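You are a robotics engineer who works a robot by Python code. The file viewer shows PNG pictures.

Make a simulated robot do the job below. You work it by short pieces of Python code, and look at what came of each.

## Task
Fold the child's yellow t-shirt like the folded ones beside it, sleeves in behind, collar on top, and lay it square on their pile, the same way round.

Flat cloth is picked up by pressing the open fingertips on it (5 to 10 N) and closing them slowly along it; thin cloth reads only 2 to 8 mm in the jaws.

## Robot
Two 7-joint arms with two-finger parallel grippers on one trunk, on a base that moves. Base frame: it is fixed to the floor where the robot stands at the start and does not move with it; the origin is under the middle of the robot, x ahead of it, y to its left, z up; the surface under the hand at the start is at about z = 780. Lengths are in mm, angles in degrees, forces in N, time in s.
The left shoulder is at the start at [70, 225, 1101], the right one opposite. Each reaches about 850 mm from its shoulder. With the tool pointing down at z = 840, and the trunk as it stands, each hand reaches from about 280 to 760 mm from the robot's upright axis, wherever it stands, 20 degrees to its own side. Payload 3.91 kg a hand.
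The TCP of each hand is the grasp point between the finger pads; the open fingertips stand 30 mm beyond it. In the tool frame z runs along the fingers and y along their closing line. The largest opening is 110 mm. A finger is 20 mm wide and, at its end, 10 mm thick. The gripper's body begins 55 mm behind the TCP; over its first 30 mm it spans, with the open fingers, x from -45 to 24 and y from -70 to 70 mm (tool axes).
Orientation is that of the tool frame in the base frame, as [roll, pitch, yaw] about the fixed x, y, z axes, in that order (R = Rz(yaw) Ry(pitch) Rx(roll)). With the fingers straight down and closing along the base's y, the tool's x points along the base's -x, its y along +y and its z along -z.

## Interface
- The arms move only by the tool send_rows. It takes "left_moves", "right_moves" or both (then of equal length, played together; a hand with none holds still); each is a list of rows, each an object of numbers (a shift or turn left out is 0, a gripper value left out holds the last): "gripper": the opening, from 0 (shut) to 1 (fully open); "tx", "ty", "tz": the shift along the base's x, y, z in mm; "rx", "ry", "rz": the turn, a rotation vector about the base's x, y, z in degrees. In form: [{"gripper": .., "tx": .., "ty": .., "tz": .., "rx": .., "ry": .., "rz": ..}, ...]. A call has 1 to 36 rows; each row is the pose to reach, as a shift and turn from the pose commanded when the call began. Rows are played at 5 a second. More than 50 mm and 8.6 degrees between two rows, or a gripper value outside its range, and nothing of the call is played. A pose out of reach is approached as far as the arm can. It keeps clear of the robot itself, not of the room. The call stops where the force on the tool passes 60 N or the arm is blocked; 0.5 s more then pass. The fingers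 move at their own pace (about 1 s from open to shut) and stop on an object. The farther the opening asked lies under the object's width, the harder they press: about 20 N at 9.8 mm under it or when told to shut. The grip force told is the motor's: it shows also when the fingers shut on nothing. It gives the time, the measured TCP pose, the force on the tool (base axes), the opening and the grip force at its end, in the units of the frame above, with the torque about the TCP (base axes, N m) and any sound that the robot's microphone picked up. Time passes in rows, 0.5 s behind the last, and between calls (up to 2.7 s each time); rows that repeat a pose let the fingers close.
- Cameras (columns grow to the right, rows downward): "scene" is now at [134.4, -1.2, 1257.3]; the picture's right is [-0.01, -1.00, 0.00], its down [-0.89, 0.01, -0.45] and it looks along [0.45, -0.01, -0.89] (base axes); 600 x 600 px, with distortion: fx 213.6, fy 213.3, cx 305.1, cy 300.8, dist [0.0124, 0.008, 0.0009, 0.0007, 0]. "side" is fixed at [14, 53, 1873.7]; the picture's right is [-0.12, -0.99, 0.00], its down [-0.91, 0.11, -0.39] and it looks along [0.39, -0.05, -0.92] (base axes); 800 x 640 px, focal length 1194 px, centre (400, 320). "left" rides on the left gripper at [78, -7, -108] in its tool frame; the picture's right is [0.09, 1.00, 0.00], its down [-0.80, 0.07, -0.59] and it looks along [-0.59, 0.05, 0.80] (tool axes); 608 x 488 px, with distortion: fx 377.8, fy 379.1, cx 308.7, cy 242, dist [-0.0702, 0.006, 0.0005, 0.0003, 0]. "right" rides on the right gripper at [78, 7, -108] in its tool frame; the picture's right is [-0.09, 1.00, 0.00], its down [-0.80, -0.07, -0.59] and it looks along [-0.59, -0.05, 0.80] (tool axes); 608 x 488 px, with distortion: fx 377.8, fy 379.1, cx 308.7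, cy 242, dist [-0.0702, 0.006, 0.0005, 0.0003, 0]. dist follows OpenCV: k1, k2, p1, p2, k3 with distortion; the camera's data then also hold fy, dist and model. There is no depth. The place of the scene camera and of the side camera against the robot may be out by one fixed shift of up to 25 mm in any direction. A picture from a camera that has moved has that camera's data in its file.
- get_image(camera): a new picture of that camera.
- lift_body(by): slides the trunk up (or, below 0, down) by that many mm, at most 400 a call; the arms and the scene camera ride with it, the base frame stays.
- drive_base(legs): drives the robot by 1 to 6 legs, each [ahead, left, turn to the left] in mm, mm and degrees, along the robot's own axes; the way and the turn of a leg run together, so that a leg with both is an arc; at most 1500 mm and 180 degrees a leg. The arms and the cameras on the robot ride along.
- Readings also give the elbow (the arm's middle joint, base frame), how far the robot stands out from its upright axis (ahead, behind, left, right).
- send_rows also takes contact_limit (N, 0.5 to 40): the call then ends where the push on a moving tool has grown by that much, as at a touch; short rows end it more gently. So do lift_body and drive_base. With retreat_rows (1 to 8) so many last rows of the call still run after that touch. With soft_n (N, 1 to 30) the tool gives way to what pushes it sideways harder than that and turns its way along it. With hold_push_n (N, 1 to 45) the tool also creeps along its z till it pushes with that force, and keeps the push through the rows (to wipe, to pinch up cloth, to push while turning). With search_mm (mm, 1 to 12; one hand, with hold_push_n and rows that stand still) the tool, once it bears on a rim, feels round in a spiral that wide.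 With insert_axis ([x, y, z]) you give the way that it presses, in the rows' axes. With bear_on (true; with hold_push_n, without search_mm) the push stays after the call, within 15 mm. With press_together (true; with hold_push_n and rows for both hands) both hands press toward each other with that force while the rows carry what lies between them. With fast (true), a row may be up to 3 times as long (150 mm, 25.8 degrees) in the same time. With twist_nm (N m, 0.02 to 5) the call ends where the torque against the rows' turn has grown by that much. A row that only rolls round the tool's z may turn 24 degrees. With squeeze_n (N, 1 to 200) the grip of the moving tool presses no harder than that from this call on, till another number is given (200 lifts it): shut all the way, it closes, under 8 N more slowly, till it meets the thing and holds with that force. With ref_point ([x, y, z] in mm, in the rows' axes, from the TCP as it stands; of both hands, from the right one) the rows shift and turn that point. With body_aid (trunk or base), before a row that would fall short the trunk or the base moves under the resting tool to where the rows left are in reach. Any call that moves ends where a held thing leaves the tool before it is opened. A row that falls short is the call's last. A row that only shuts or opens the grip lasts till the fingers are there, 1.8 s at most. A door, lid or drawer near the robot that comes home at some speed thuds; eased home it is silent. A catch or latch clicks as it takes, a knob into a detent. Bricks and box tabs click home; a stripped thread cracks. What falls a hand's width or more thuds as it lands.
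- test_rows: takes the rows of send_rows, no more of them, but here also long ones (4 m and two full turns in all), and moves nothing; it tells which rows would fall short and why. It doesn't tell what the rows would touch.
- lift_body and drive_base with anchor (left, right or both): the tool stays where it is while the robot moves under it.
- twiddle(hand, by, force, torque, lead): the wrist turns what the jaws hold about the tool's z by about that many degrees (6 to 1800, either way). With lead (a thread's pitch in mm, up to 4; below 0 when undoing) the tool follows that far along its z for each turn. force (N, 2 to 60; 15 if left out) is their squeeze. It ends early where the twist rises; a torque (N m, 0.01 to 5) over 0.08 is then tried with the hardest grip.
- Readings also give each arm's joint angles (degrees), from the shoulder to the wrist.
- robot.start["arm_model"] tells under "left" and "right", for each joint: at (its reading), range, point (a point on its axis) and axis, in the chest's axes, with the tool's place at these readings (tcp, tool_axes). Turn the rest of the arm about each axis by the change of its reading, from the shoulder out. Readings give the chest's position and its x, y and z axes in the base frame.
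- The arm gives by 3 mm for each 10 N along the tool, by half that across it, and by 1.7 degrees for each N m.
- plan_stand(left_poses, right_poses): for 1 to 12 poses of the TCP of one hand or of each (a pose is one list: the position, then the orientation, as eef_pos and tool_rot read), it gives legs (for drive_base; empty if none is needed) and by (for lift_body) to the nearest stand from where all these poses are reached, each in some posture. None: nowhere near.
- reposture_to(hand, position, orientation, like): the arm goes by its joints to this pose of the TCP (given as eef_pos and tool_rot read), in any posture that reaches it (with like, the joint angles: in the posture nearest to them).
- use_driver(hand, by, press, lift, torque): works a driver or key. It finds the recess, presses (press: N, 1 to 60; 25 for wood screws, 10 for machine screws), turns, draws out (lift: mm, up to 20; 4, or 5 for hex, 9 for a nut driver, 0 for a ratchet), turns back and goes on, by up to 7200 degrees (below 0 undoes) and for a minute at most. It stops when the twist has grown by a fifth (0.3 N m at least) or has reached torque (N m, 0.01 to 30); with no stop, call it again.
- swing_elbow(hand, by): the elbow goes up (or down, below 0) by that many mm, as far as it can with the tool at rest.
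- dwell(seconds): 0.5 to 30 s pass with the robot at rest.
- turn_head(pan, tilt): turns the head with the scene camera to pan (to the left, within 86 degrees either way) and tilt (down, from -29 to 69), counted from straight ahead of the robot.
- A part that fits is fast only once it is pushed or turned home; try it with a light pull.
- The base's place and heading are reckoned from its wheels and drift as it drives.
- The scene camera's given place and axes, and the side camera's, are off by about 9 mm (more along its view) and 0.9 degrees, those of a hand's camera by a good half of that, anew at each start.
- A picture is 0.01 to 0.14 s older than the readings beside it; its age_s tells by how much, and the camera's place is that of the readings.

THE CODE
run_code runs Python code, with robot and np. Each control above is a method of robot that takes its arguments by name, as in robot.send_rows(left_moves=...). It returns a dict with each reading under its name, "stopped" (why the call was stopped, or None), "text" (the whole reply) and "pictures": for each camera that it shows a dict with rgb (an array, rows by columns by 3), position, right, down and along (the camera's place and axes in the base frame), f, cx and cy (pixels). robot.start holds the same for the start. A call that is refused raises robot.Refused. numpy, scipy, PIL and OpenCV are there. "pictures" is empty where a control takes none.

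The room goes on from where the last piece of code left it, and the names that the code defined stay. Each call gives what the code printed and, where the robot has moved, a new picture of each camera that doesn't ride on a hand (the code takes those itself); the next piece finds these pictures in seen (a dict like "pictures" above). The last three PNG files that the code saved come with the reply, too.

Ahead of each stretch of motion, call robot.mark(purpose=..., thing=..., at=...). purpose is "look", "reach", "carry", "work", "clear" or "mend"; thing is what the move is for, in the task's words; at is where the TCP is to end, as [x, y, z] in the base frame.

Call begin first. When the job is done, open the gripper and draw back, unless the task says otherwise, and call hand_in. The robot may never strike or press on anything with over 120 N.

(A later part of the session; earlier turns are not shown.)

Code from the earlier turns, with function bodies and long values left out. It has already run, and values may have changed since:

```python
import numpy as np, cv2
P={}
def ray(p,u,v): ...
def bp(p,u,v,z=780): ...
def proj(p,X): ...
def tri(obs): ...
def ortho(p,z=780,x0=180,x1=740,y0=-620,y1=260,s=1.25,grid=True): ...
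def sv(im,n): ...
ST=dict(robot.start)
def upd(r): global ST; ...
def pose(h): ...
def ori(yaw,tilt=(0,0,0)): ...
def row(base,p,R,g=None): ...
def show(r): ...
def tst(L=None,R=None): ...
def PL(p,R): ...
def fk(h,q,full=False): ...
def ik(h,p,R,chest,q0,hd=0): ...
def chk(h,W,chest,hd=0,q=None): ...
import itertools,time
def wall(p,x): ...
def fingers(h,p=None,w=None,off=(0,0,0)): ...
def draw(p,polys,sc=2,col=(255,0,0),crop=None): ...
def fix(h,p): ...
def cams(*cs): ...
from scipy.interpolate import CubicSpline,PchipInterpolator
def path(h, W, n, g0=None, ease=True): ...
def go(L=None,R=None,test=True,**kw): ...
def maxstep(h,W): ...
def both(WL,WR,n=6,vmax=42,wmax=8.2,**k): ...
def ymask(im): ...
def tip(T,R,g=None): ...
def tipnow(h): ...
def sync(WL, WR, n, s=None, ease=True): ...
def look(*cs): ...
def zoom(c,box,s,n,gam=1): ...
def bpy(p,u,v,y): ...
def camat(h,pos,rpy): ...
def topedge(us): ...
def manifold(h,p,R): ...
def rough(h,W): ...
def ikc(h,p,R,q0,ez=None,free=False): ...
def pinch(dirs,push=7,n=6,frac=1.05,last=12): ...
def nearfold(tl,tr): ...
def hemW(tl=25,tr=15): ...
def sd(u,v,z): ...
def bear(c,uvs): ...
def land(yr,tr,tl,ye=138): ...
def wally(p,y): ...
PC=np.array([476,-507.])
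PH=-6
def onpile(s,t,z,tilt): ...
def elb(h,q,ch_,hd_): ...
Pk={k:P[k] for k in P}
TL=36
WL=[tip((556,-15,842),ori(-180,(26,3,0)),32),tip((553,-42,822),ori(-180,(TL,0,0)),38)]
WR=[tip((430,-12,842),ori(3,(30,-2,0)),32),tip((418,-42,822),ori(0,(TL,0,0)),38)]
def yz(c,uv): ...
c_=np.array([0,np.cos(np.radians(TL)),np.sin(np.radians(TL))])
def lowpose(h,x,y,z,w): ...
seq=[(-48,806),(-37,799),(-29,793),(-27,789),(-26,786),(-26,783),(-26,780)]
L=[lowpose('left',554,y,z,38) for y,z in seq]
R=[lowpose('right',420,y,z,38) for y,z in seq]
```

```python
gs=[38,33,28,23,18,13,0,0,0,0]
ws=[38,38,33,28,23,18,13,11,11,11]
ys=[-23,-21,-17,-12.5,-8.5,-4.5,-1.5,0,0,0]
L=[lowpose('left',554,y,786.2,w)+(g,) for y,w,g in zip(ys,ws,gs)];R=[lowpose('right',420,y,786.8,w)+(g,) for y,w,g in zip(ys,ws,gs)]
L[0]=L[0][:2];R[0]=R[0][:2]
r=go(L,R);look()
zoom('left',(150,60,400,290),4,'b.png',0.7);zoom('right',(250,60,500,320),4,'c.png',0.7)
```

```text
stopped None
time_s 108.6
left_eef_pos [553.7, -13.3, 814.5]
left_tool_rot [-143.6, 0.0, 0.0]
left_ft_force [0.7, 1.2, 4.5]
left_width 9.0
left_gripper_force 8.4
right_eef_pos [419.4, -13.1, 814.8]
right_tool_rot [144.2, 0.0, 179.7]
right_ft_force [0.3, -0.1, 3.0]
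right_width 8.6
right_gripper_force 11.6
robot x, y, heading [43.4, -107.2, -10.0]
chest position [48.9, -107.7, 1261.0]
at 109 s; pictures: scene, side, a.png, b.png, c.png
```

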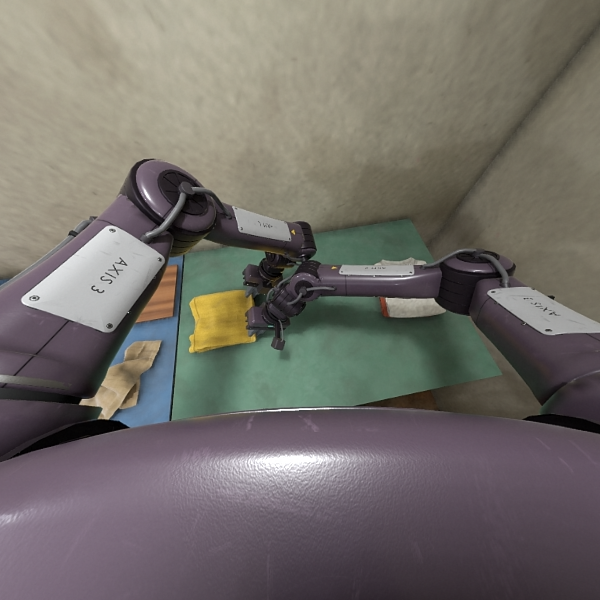

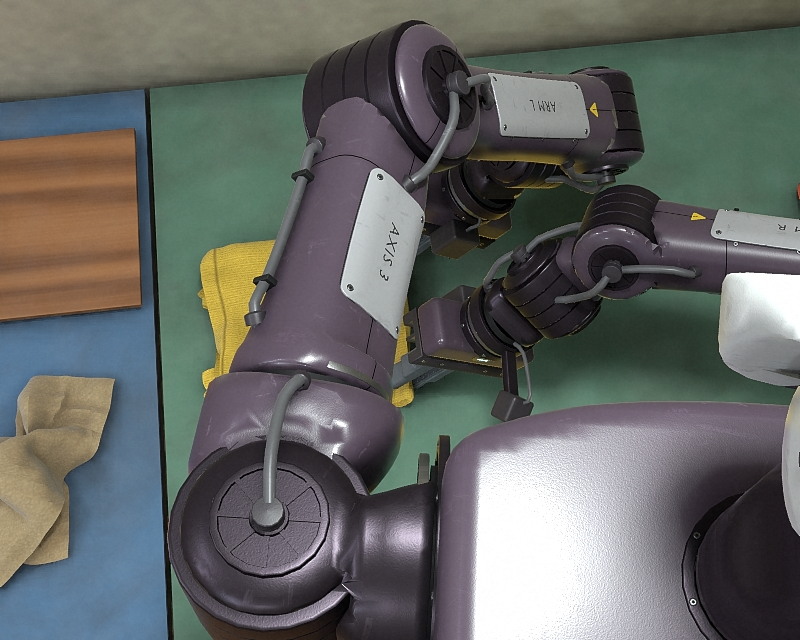

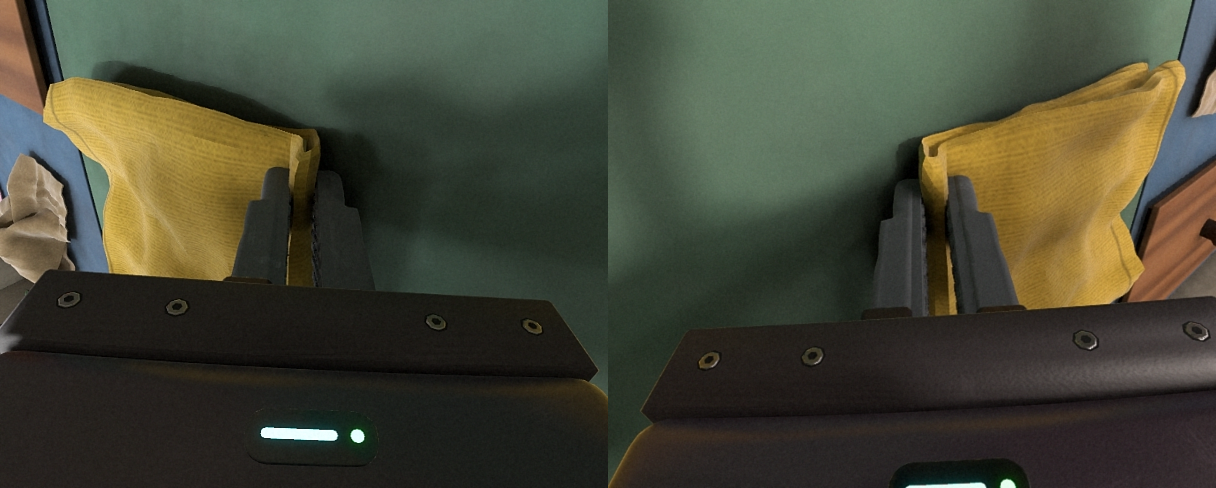

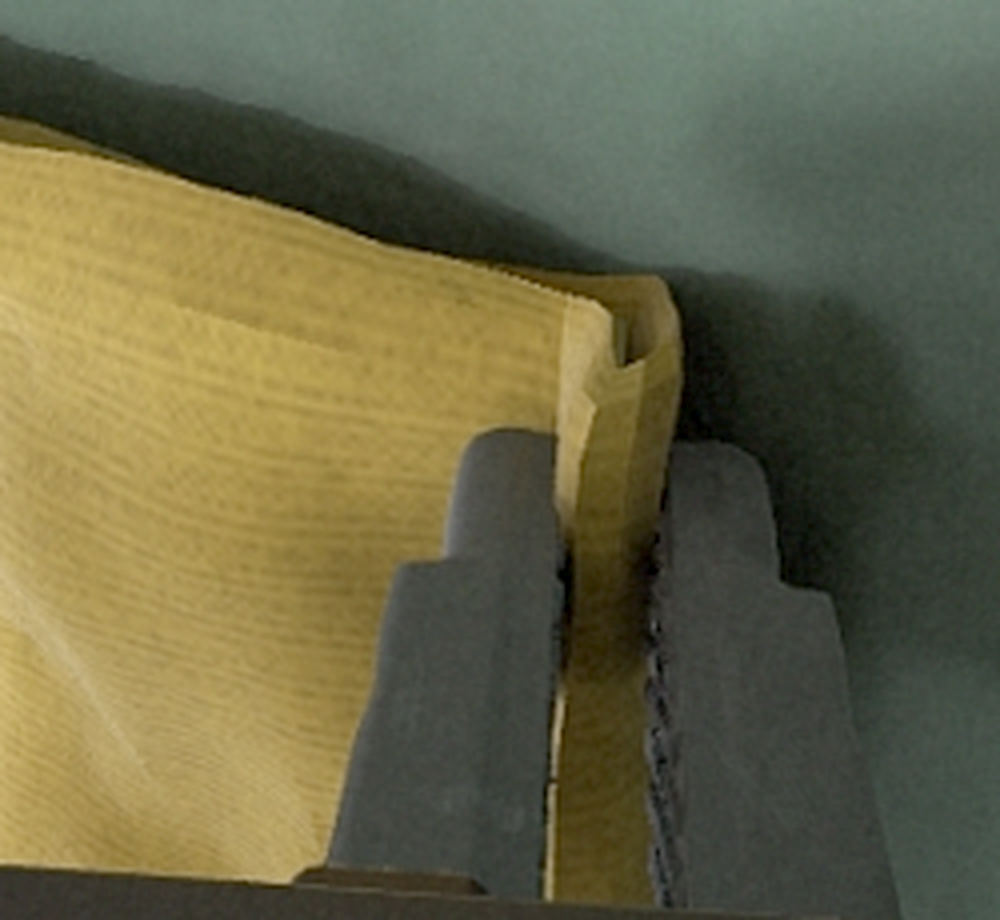

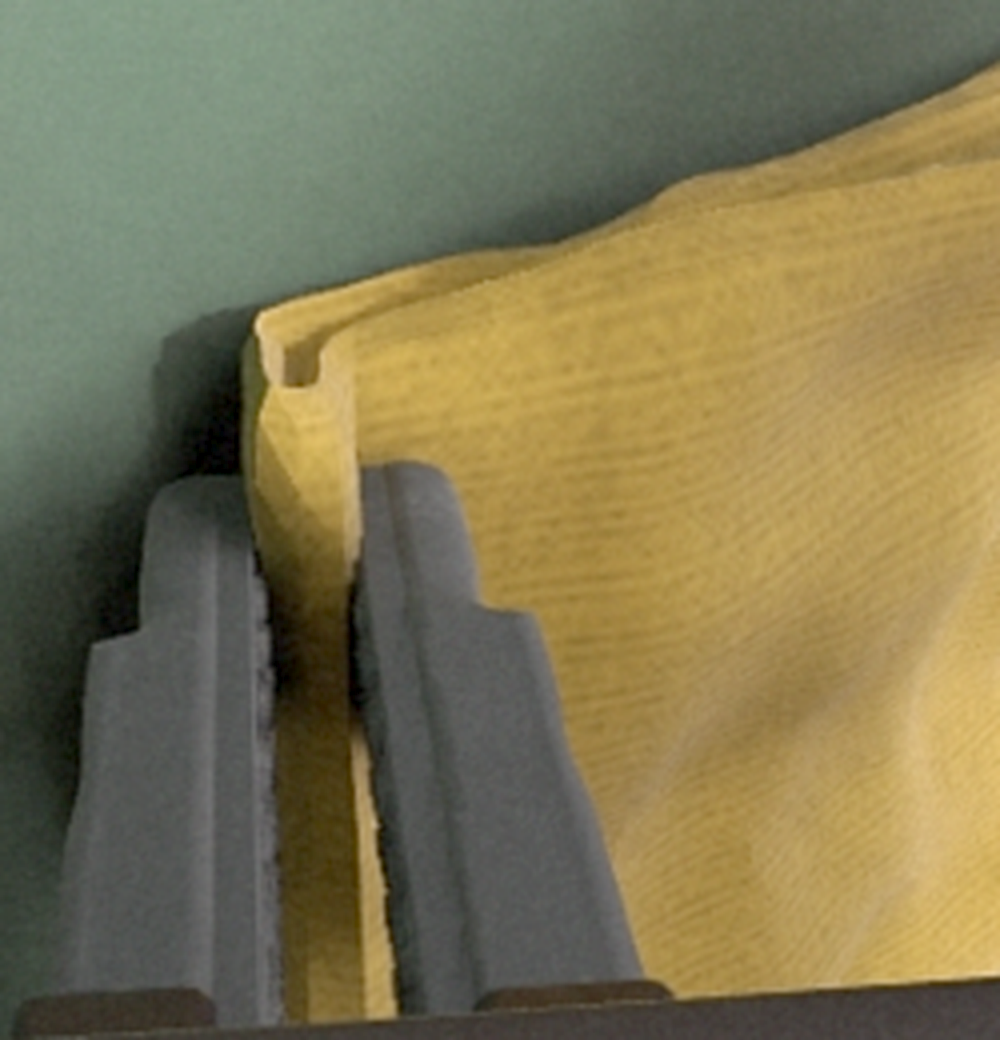

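```python
HS=67.2
def pair(c,phi,tilt,g=None,hs=None):
    hs=HS if hs is None else hs
    a=np.array([np.cos(np.radians(phi)),np.sin(np.radians(phi)),0]);c=np.array(c,float)
    return tip(c+hs*a,ori(-180+phi,a*tilt),g),tip(c-hs*a,ori(phi,a*tilt),g)
def pairpath(keys,n,s=None,ease=0.5):
    # keys: rows of (x,y,z,phi,tilt), the first being the present one
    K=np.array(keys,float);ss=np.linspace(0,1,len(K)) if s is None else np.r_[0,np.cumsum(s)]/np.sum(s)
    f=PchipInterpolator(ss,K);t=np.arange(1,n+1)/n;t=(1-ease)*t+ease*(0.5-0.5*np.cos(np.pi*t))
    o=[pair(k[:3],k[3],k[4]) for k in f(t)];return [a for a,b in o],[b for a,b in o]
c0=(tipnow('left')+tipnow('right'))/2;print(c0)
keys=[(*c0,0,36),(486.5,8,835,0,28),(486.5,5,910,0,15),(488,-15,985,2,4),(495,-40,1040,18,0),(505,-70,1060,60,0)]
L,R=pairpath(keys,24,s=[0.8,1,1,1,1.6]);print(maxstep('left',L),maxstep('right',R))
robot.mark(purpose='carry',thing="folded yellow t-shirt to the pile",at=[392,-429,862])
r=go(L,R);look();print(ST['left_joint angles'],ST['right_joint angles'])
zoom('scene',(180,130,420,370),4.5,'b.png')
```

```text
[486.6   4.5 790.4]
(np.float64(22.90960386659073), np.float64(5.739576946061744)) (np.float64(23.174721882361986), np.float64(5.7395769460617245))
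NOT RUN: right hand would fall short: row 12 (row 12: joint 5, 7 at its end (1 is at the shoulder); short by 12.0 mm and 2.0 degrees; the last pose is in reach with the trunk moved by -100.0 mm; with body_aid the robot looks for a place from which the rows are in reach)
[85.8, -5.3, -141.6, 60.9, -78.4, 12.7, -13.5] [59.1, 11.5, -97.4, 86.2, -41.9, -9.4, 141.5]
at 109 s; pictures: scene, side, a.png, b.png
```

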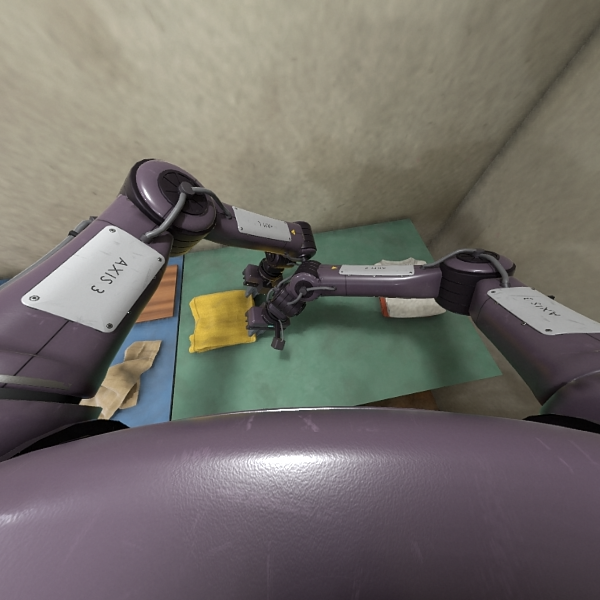

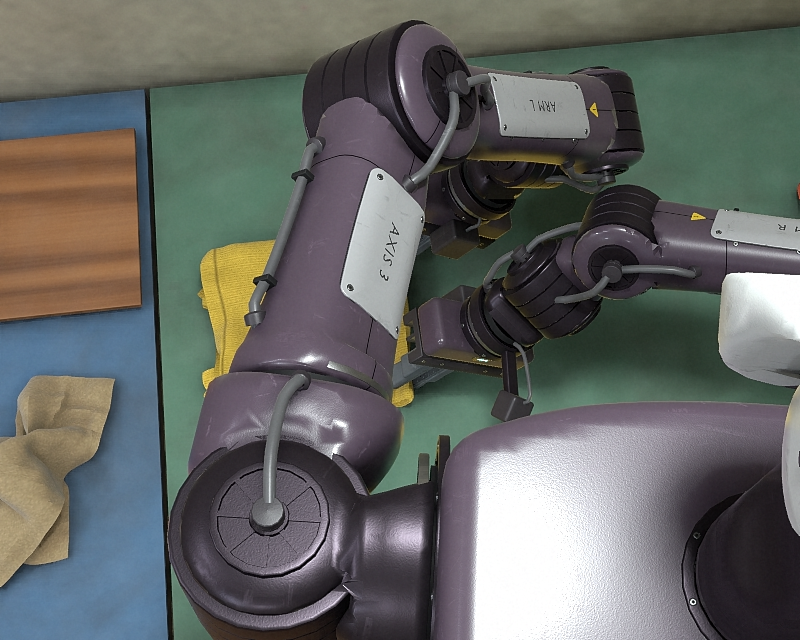

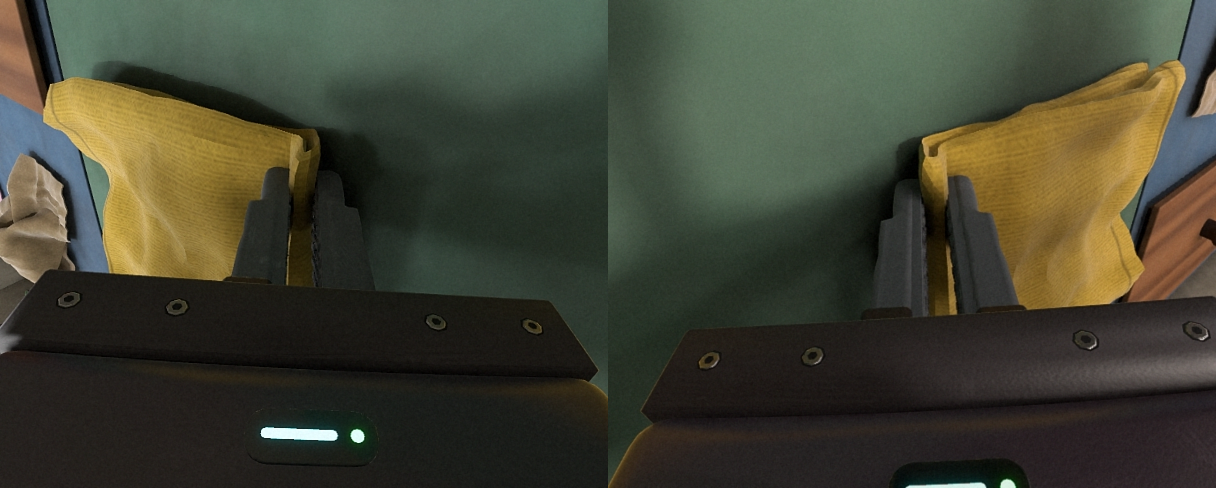

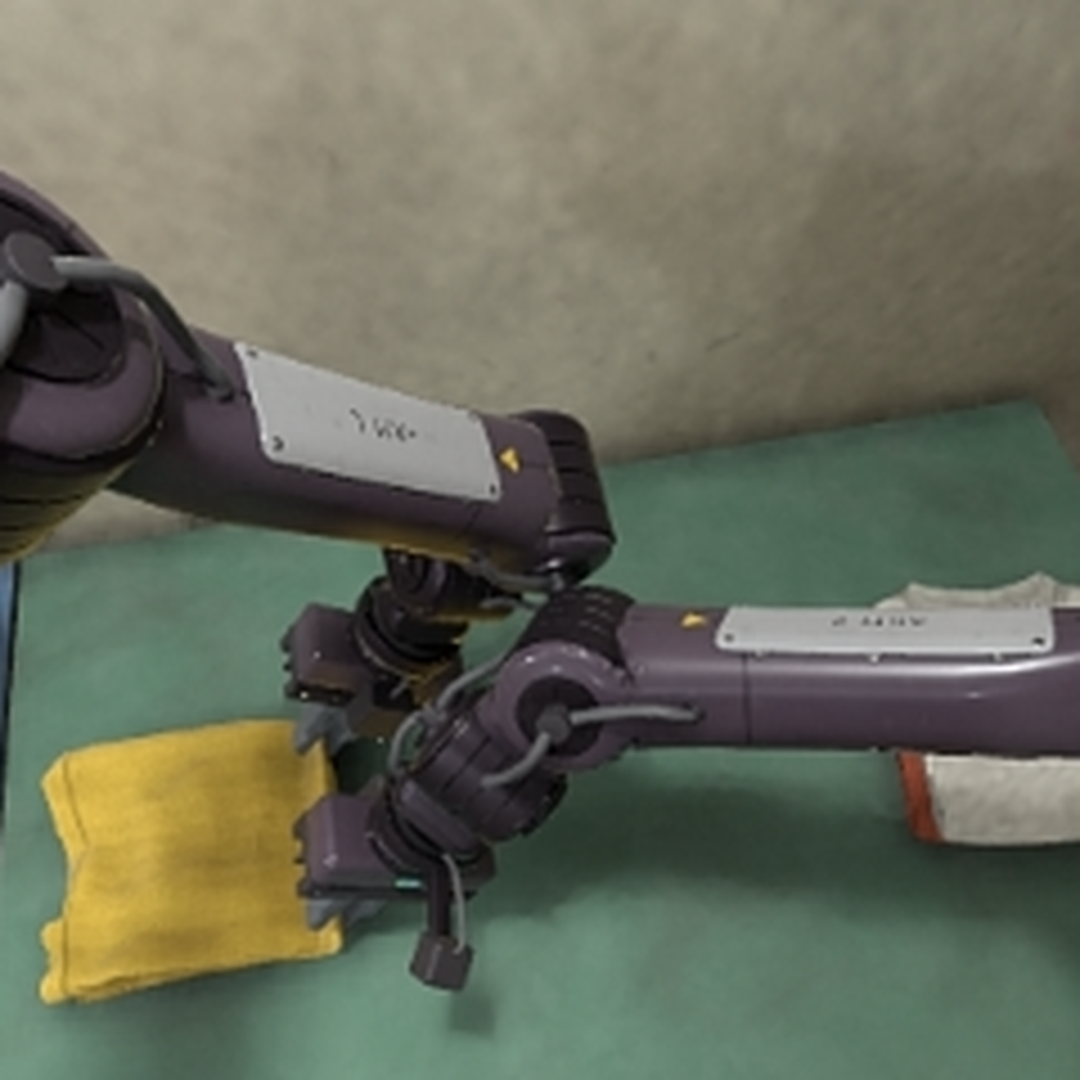

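```python
keys=[(*c0,0,36),(486.5,6,835,0,30),(487,-6,910,1,22),(490,-32,985,7,14),(497,-62,1040,26,6),(505,-85,1060,62,0)]
L,R=pairpath(keys,24,s=[0.8,1,1,1,1.4]);print(maxstep('left',L),maxstep('right',R))
r=go(L,R);look();print(ST['left_joint angles'],ST['right_joint angles'])
zoom('scene',(180,130,420,370),4.5,'b.png')
```

```text
(np.float64(22.42771992754375), np.float64(6.179642448916527)) (np.float64(23.355383972146885), np.float64(6.179642448916518))
stopped None
time_s 116.9
left_eef_pos [536.5, -23.9, 1089.6]
left_tool_rot [179.7, -0.2, 62.0]
left_ft_force [0.8, -0.4, 1.5]
left_width 7.8
left_gripper_force 6.1
right_eef_pos [473.8, -143.2, 1089.1]
right_tool_rot [179.8, 0.2, -117.7]
right_ft_force [0.3, 1.2, 2.9]
right_width 7.8
right_gripper_force 9.8
robot x, y, heading [43.4, -107.1, -10.0]
chest position [49.0, -106.2, 1260.7]
[128.4, 35.4, -121.6, 107.2, -73.7, 26.3, 49.3] [124.5, 4.6, -111.0, 97.0, -67.5, 31.9, 109.9]
at 117 s; pictures: scene, side, a.png, b.png
```

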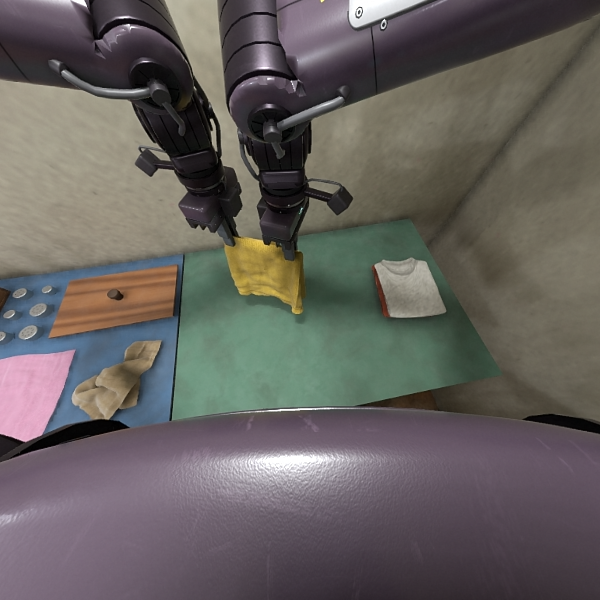

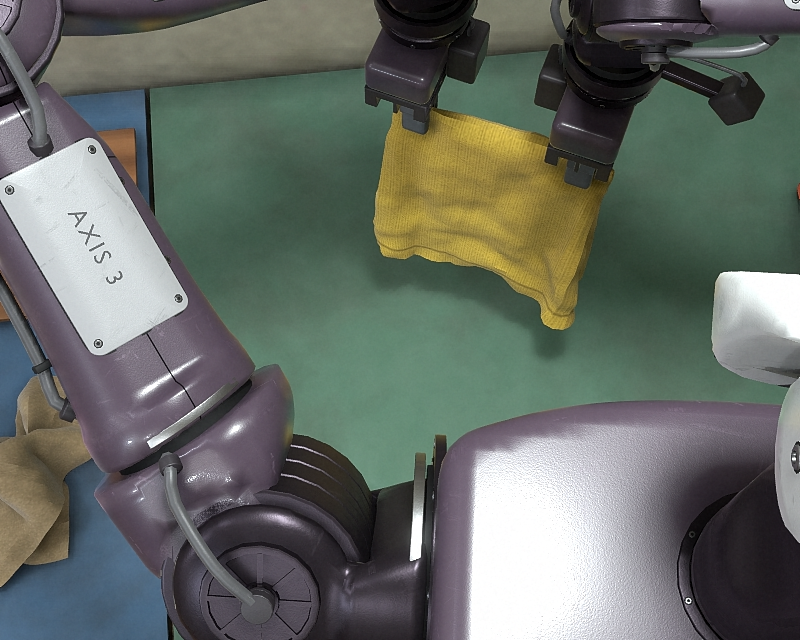

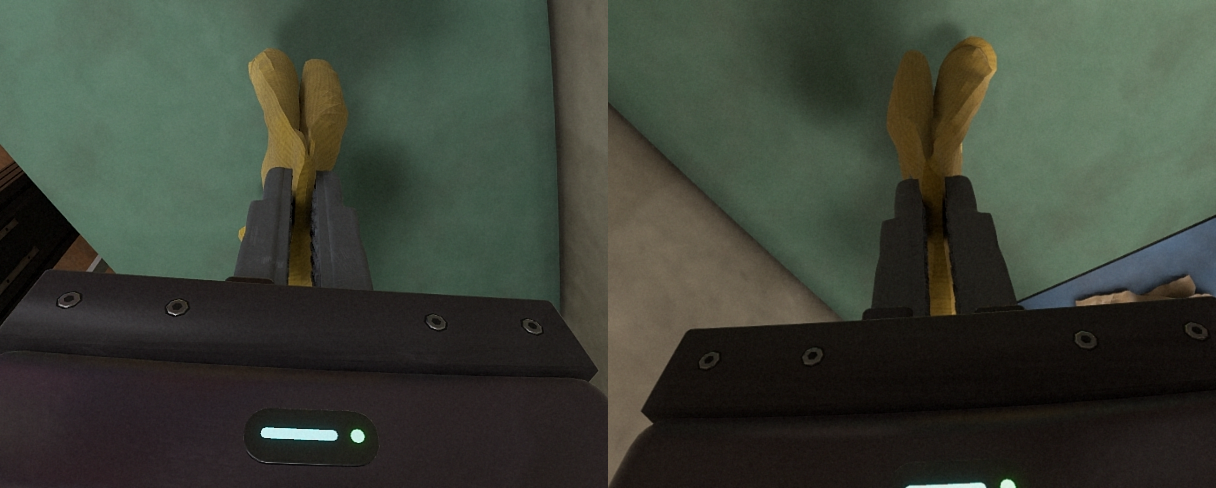

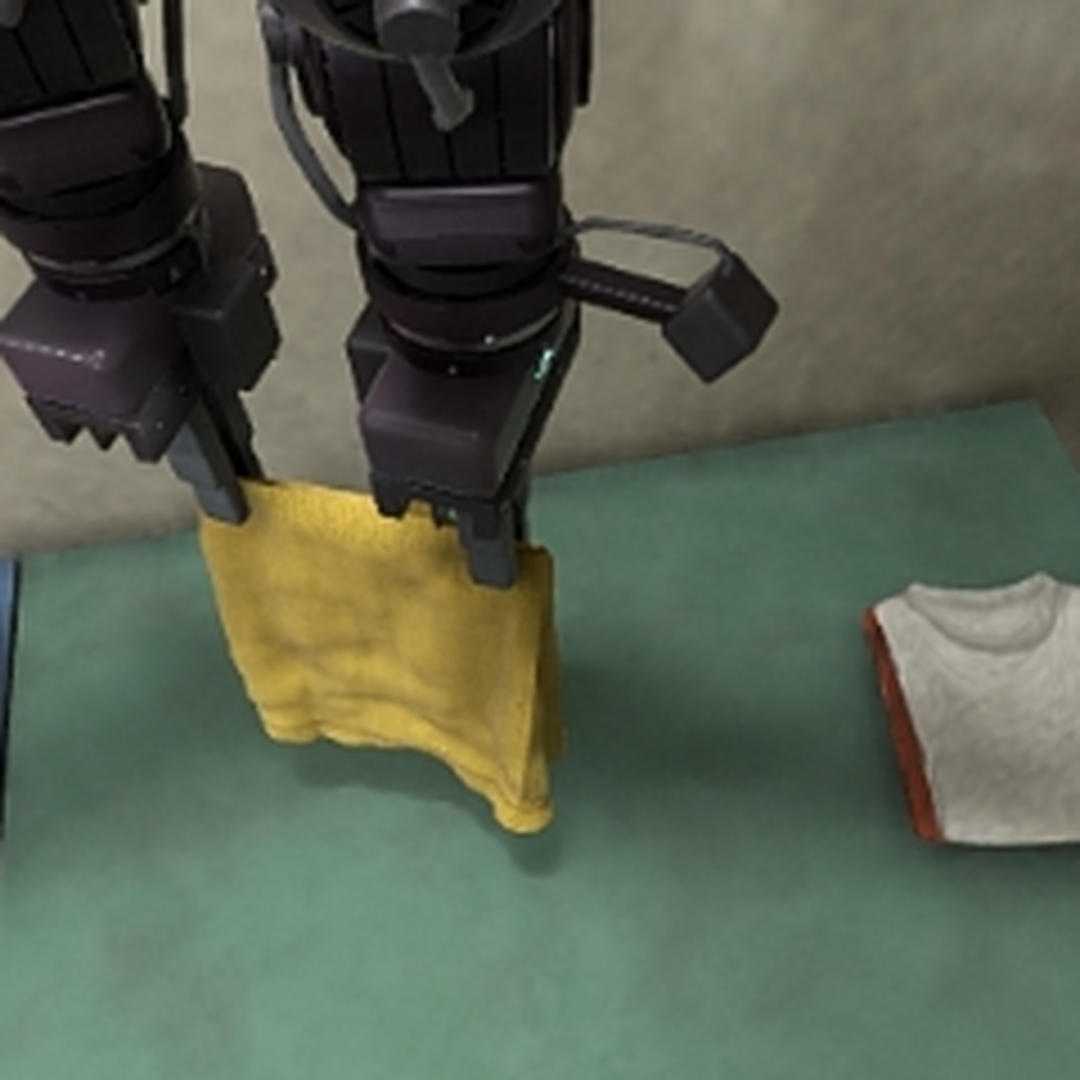

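```python
def onp(s,z,tilt,t=0):
    u=np.array([np.cos(np.radians(PH)),np.sin(np.radians(PH))]);v=np.array([-u[1],u[0]]);p=PC+s*u+t*v
    return (p[0],p[1],z,90+PH,tilt)
ks=[onp(115,1035,-28),onp(40,1000,-32),onp(-40,940,-35),onp(-88,845,-38),onp(-120,850,-38)]
W=[pair(k[:3],k[3],k[4]) for k in ks];res=[]
for x,y,hd_,z in itertools.product([45,65,90],[-107,-125],[-38,-44,-50],[1260,1320]):
    st_=(x+5,y-4,z);a=chk('left',[w[0] for w in W],st_,hd_,np.array([120,20,-135,80,-60,20,90.]));b=chk('right',[w[1] for w in W],st_,hd_,np.array([120,20,-135,80,-60,20,30.]))
    res.append((round(max(e for q,e in a+b)),x,y,hd_,z,[round(e) for q,e in a+b],a[3][0],b[0][0]))
for r in sorted(res,key=lambda r:r[0])[:20]:print(*r)
S=P['scene'];Ppile=S
sv(ortho(S,z=819,x0=320,x1=640,y0=-680,y1=-360,s=3),'a.png')
```

```text
0 45 -107 -50 1260 [0, 0, 0, 0, 0, 0, 0, 0, 0, 0] [  98.1  -16.5 -135.9   88.4  -74.6  -10.5  150. ] [ 105.   -12.3 -130.7   38.8  -38.5   33.6   30. ]
0 45 -107 -50 1320 [0, 0, 0, 0, 0, 0, 0, 0, 0, 0] [  87.3  -17.9 -139.8   78.5  -72.5  -15.6  147. ] [  98.2  -13.2 -132.5   36.3  -35.1   30.    29.5]
0 45 -125 -50 1260 [0, 0, 0, 0, 0, 0, 0, 0, 0, 0] [  98.6  -15.2 -135.9   92.7  -75.   -11.8  152.8] [ 106.   -11.6 -127.9   42.8  -40.1   30.4   30.5]
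0 45 -125 -50 1320 [0, 0, 0, 0, 0, 0, 0, 0, 0, 0] [  87.9  -16.5 -139.8   82.9  -73.1  -17.2  149.9] [  99.3  -12.4 -129.8   40.6  -36.7   26.6   29.9]
0 65 -125 -50 1320 [0, 0, 0, 0, 0, 0, 0, 0, 0, 0] [  87.5  -19.5 -139.7   82.4  -74.2  -15.8  152.2] [ 101.4   -6.7 -126.4   50.1  -37.8   21.5   29.4]
1 65 -125 -50 1260 [0, 0, 0, 0, 1, 0, 0, 0, 0, 0] [  98.5  -18.3 -135.3   92.3  -76.   -10.2  155.2] [ 107.9   -5.9 -124.5   51.8  -41.4   25.5   30. ]
2 45 -125 -44 1320 [0, 0, 0, 0, 2, 0, 0, 0, 0, 0] [  84.9  -20.  -136.5   76.8  -74.6  -19.9  142.8] [ 101.9   -0.5 -126.6   52.8  -38.3   19.7   30.4]
2 65 -107 -50 1320 [0, 0, 0, 0, 2, 0, 0, 0, 0, 0] [  86.2  -20.  -138.6   77.6  -74.7  -15.5  148.5] [ 100.6   -7.1 -127.9   46.4  -36.9   24.2   28. ]
3 65 -107 -50 1260 [0, 0, 0, 0, 3, 0, 0, 0, 0, 0] [  97.9  -19.5 -135.4   87.9  -75.6   -9.   152.2] [ 107.1   -6.3 -126.2   48.3  -40.5   28.    28.6]
4 45 -107 -44 1320 [0, 0, 0, 0, 4, 0, 0, 0, 0, 0] [  82.4  -20.  -133.9   71.3  -75.9  -21.4  138.1] [ 101.2   -0.6 -127.8   49.5  -37.6   22.1   28.9]
4 45 -125 -44 1260 [0, 0, 0, 0, 4, 0, 0, 0, 0, 0] [  97.   -20.  -133.9   87.1  -75.5  -12.6  147.2] [ 108.3    0.2 -125.    54.4  -42.2   23.6   30.9]
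7 45 -107 -44 1260 [0, 0, 0, 0, 7, 0, 0, 0, 0, 0] [  94.5  -20.  -132.    81.9  -77.1  -13.6  143.1] [ 107.6    0.  -126.4   51.2  -41.4   25.9   29.4]
11 45 -125 -38 1320 [0, 0, 0, 0, 11, 0, 0, 0, 0, 0] [  77.4  -20.  -127.2   69.1  -79.4  -30.2  131.6] [ 104.4   10.2 -126.5   62.8  -38.7   14.8   32. ]
11 65 -125 -44 1320 [0, 0, 0, 0, 11, 0, 0, 0, 0, 0] [  81.5  -20.  -132.4   75.3  -79.1  -23.4  142.7] [ 103.6    4.1 -125.5   60.5  -38.4   16.3   30.9]
12 90 -125 -50 1320 [0, 0, 0, 0, 12, 0, 0, 0, 0, 0] [  83.7  -20.  -135.3   80.2  -79.5  -18.7  152.3] [ 103.5   -0.8 -124.5   59.8  -38.    17.1   29.7]
13 45 -107 -38 1320 [0, 0, 0, 0, 13, 0, 0, 0, 0, 0] [  73.7  -20.  -122.4   62.7  -80.5  -34.5  125.5] [ 103.8   10.5 -127.3   60.1  -38.1   16.8   30.2]
13 65 -107 -44 1320 [0, 0, 0, 0, 13, 0, 0, 0, 0, 0] [  78.8  -20.  -129.4   69.6  -80.3  -25.7  137.8] [ 103.     4.2 -126.4   57.5  -37.8   18.4   29.2]
13 65 -125 -44 1260 [0, 0, 0, 0, 13, 0, 0, 0, 0, 0] [  93.4  -20.  -129.9   85.7  -80.6  -15.5  147.5] [ 109.9    4.9 -123.7   61.9  -42.5   20.3   31.5]
13 90 -107 -50 1320 [0, 0, 0, 0, 13, 0, 0, 0, 0, 0] [  81.8  -20.  -133.3   75.1  -80.4  -19.9  148. ] [ 102.8   -0.8 -125.6   56.7  -37.4   19.4   28. ]
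13 90 -125 -50 1260 [0, 0, 0, 0, 13, 0, 0, 0, 0, 0] [  95.9  -20.  -132.2   90.7  -80.2  -11.   156.4] [ 109.8    0.1 -122.4   61.3  -42.    21.2   30.4]
at 117 s; pictures: a.png
```

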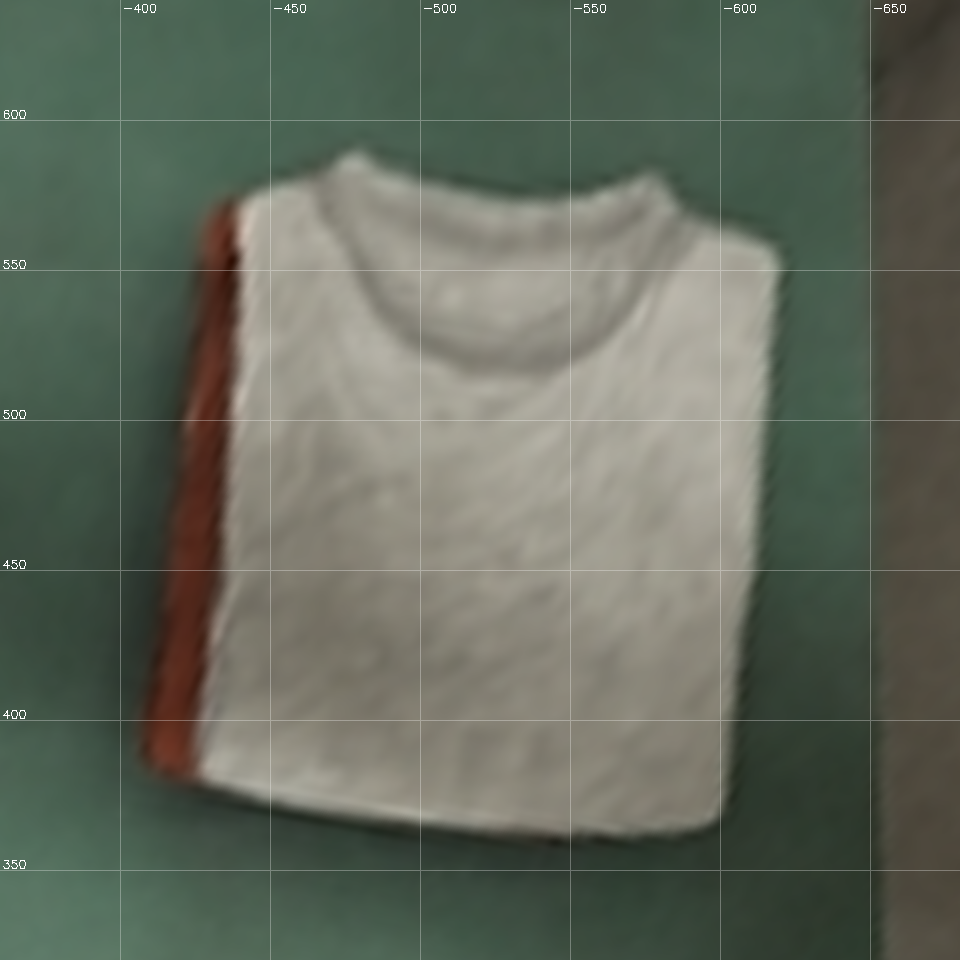

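```python
print(ST['right_elbow'])
r=upd(robot.drive_base(legs=[[10,-2,-40]]));print(r['text']);look()
zoom('scene',(180,130,420,370),4.5,'b.png')
```

```text
[320.0, -391.0, 1425.0]
time_s: 120.7
left_eef_pos: [485.6, -360.2, 1089.4]
left_tool_rot: [179.7, -0.2, 22.9]
left_ft_force: [1.1, 0.5, 0.8]
left_moment: [-0.09, 0.31, 0.06]
left_width: 7.8
left_gripper_force: 6.6
left_joint angles: [128.3, 35.4, -121.6, 107.1, -73.7, 26.3, 49.2]
left_elbow: [523.0, -72.0, 1411.0]
right_eef_pos: [362.0, -413.0, 1089.1]
right_tool_rot: [179.7, 0.2, -156.8]
right_ft_force: [-0.6, -0.6, 1.3]
right_moment: [-0.07, -0.16, 0.04]
right_width: 7.8
right_gripper_force: 10.4
right_joint angles: [124.5, 4.5, -111.0, 96.8, -67.5, 32.0, 109.9]
right_elbow: [86.0, -507.0, 1425.0]
trunk travel left (down, up): [-756.0, 184.0]
robot x, y, heading: [46.4, -111.2, -49.2]
stands out: [530.0, 260.0, 460.0, 290.0]
chest position: [55.2, -116.7, 1260.7]
chest axes: [[0.652, -0.7582, -0.0044], [0.7582, 0.652, -0.0009], [0.0036, -0.0027, 1.0]]
head pan, tilt: [0.0, 62.9]
stops so far: 1
at 121 s; pictures: scene, side, a.png, b.png
```

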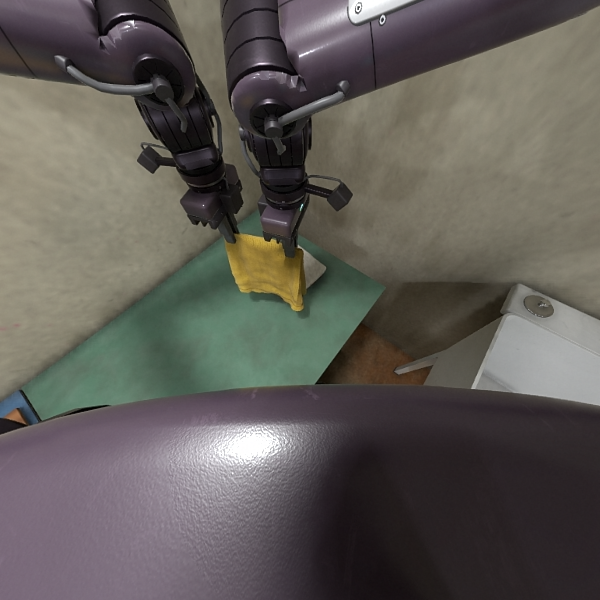

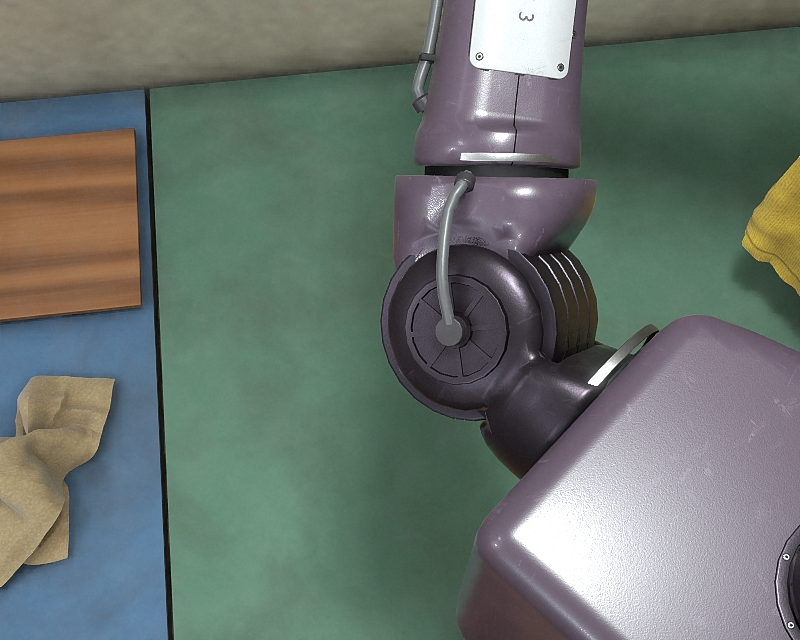

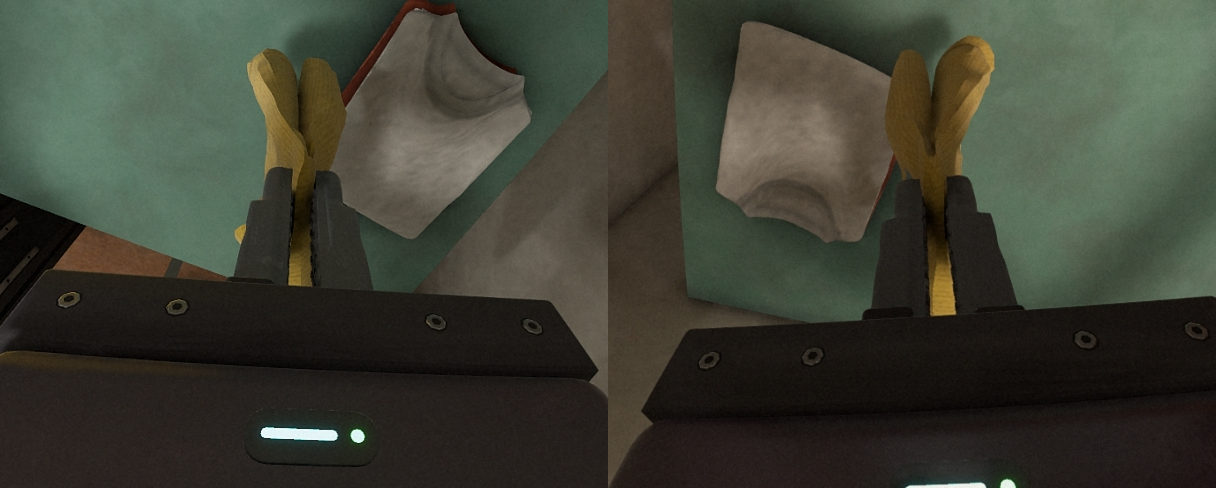

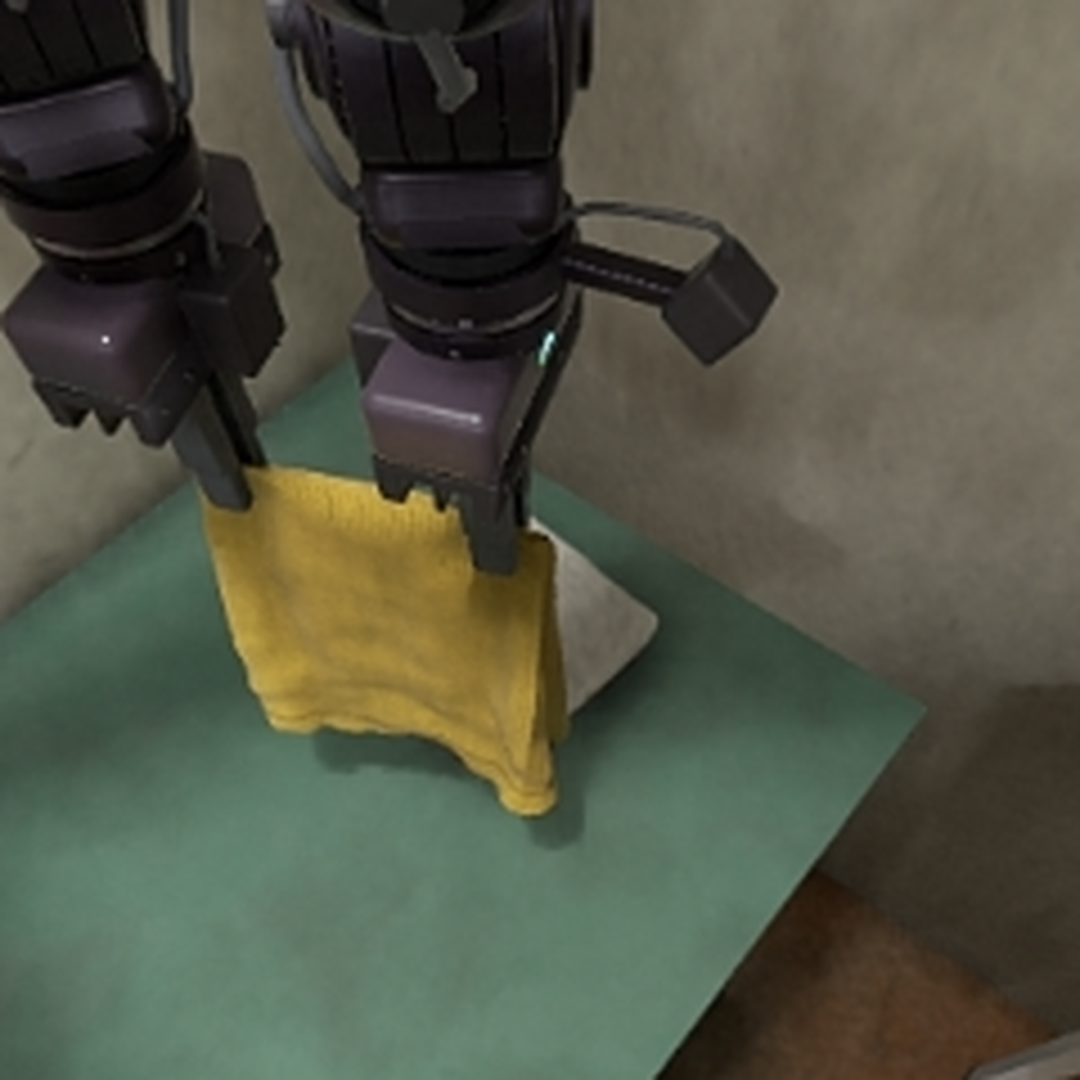

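```python
L=P['left'];R=P['right']
for n,a,b in[('tipL',(457,11),(220,242)),('tipR',(524,77),(141,216)),('shR',(531,118),(108,189)),('nearR',(412,238),(137,23)),('shL',(412,11),(252,239))]:
    X=tri([(L,*a),(R,*b)]);print(n,X,bp(L,*a,818),bp(R,*b,818))
kp=dict(z=818,x0=320,x1=640,y0=-680,y1=-360,s=2)
sv(np.hstack([ortho(L,**kp),ortho(R,**kp)]),'a.png')
S=P['scene']
print('hem corner R',tri([(S,299.5,310),(R,370,38)]),tri([(S,299.5,310),(L,238,236)]),'hem corner L',tri([(S,242,292),(L,268,50)]))
print(tipnow('left'),tipnow('right'))
zoom('left',(200,20,400,260),4,'b.png',0.7);zoom('right',(230,20,430,260),4,'c.png',0.7)
```

```text
tipL [ 596.1 -462.2  808.9] [ 595.3 -459.5  818. ] [ 588.6 -461.4  818. ]
tipR [ 584.7 -560.6  810.8] [ 583.9 -555.5  818. ] [ 579.7 -559.1  818. ]
shR [ 558.2 -600.   810.2] [ 557.7 -592.8  818. ] [ 553.9 -598.4  818. ]
nearR [ 371.8 -578.1  814.2] [ 373.5 -574.7  818. ] [ 371.4 -577.5  818. ]
shL [ 575.3 -424.7  813.7] [ 575.3 -424.1  818. ] [ 571.8 -424.4  818. ]
hem corner R [ 312.5 -388.2  885. ] [ 313.5 -382.   875.7] hem corner L [ 491.1 -328.   854.3]
[ 485.8 -360.3 1059.4] [ 362.  -412.8 1059.1]
at 121 s; pictures: a.png, b.png, c.png
```

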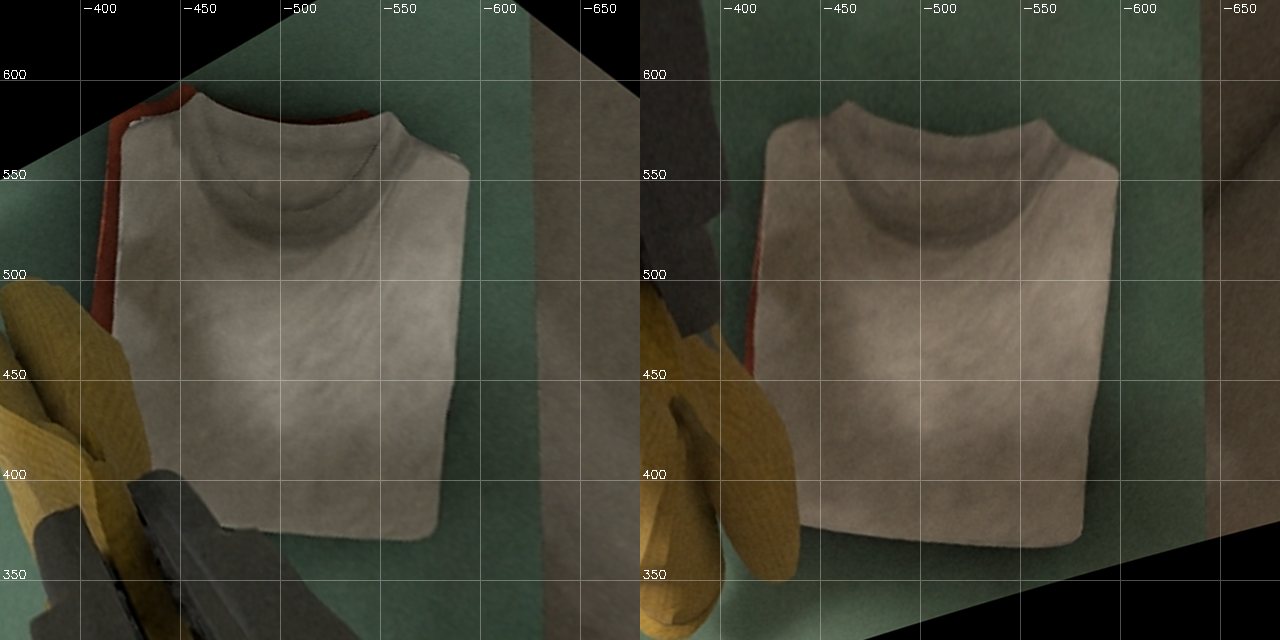

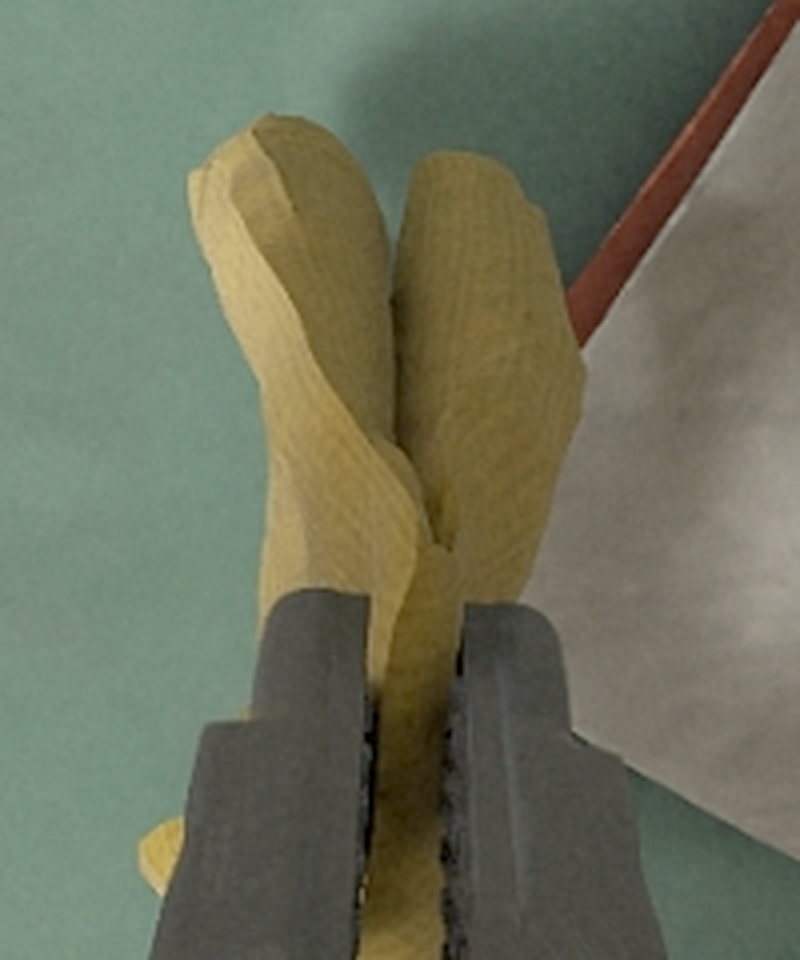

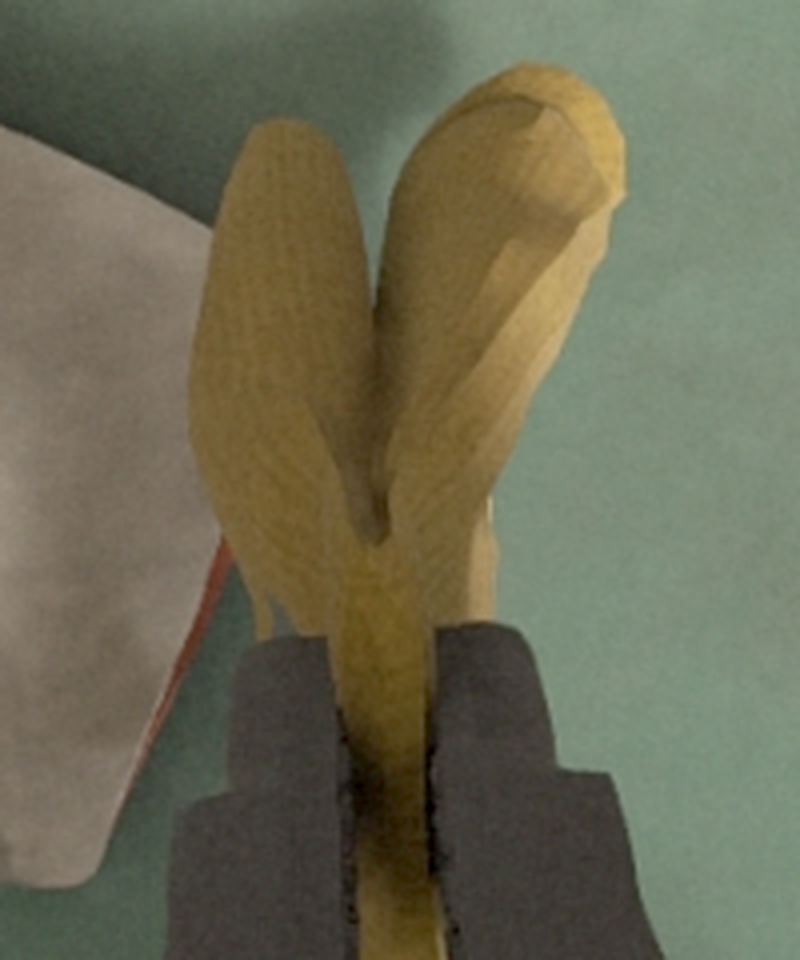

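```python
PC=np.array([481,-500.]);PH=-6
def cur():
    l,r=tipnow('left'),tipnow('right');d=l-r;phi=np.degrees(np.arctan2(d[1],d[0]))
    z=pose('left')[1].apply([0,0,1]);a=d/np.linalg.norm(d);tl=np.degrees(np.arctan2(np.cross([0,0,-1],z)@a,-z[2]))
    return (*((l+r)/2),phi,tl)
print(np.round(cur(),1))
keys=[cur(),(505,-455,1056,54,-10),onp(116,1035,-26)]
L,R=pairpath(keys,15,ease=0.8);print(maxstep('left',L),maxstep('right',R))
ks=[keys[-1],onp(68,994,-30),onp(23,954,-33),onp(-20,909,-36),onp(-57,869,-38),onp(-86,838,-40),onp(-120,845,-38)]
L2,R2=pairpath(ks,14,ease=0);tst(L+L2,R+R2)
r=go(L,R);look();print(np.round(cur(),1),ST['left_joint angles'],ST['right_joint angles'],ST['right_elbow'])
zoom('scene',(200,150,400,350),5,'b.png')
```

```text
[ 423.9 -386.6 1059.3   23.    -0.3]
(np.float64(12.679693932962135), np.float64(6.370010283829286)) (np.float64(26.35755006805822), np.float64(6.3700102838292745))
every row is in reach 

stopped None
time_s 125.2
left_eef_pos [589.9, -444.2, 1062.0]
left_tool_rot [153.8, 0.0, 84.1]
left_ft_force [-0.2, 0.1, 2.6]
left_width 7.4
left_gripper_force 5.9
right_eef_pos [574.9, -577.8, 1062.0]
right_tool_rot [-153.8, -0.1, -96.2]
right_ft_force [1.1, 0.5, 2.8]
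right_width 7.4
right_gripper_force 9.9
robot x, y, heading [46.4, -111.2, -49.2]
chest position [55.9, -117.6, 1261.1]
[ 595.6 -512.4 1035.1   83.6  -26.2] [117.7, 20.8, -123.7, 86.0, -75.7, 1.6, 104.3] [106.3, -11.5, -127.4, 41.3, -43.2, 31.4, 28.7] [167.0, -478.0, 1331.0]
at 126 s; pictures: scene, side, a.png, b.png
```

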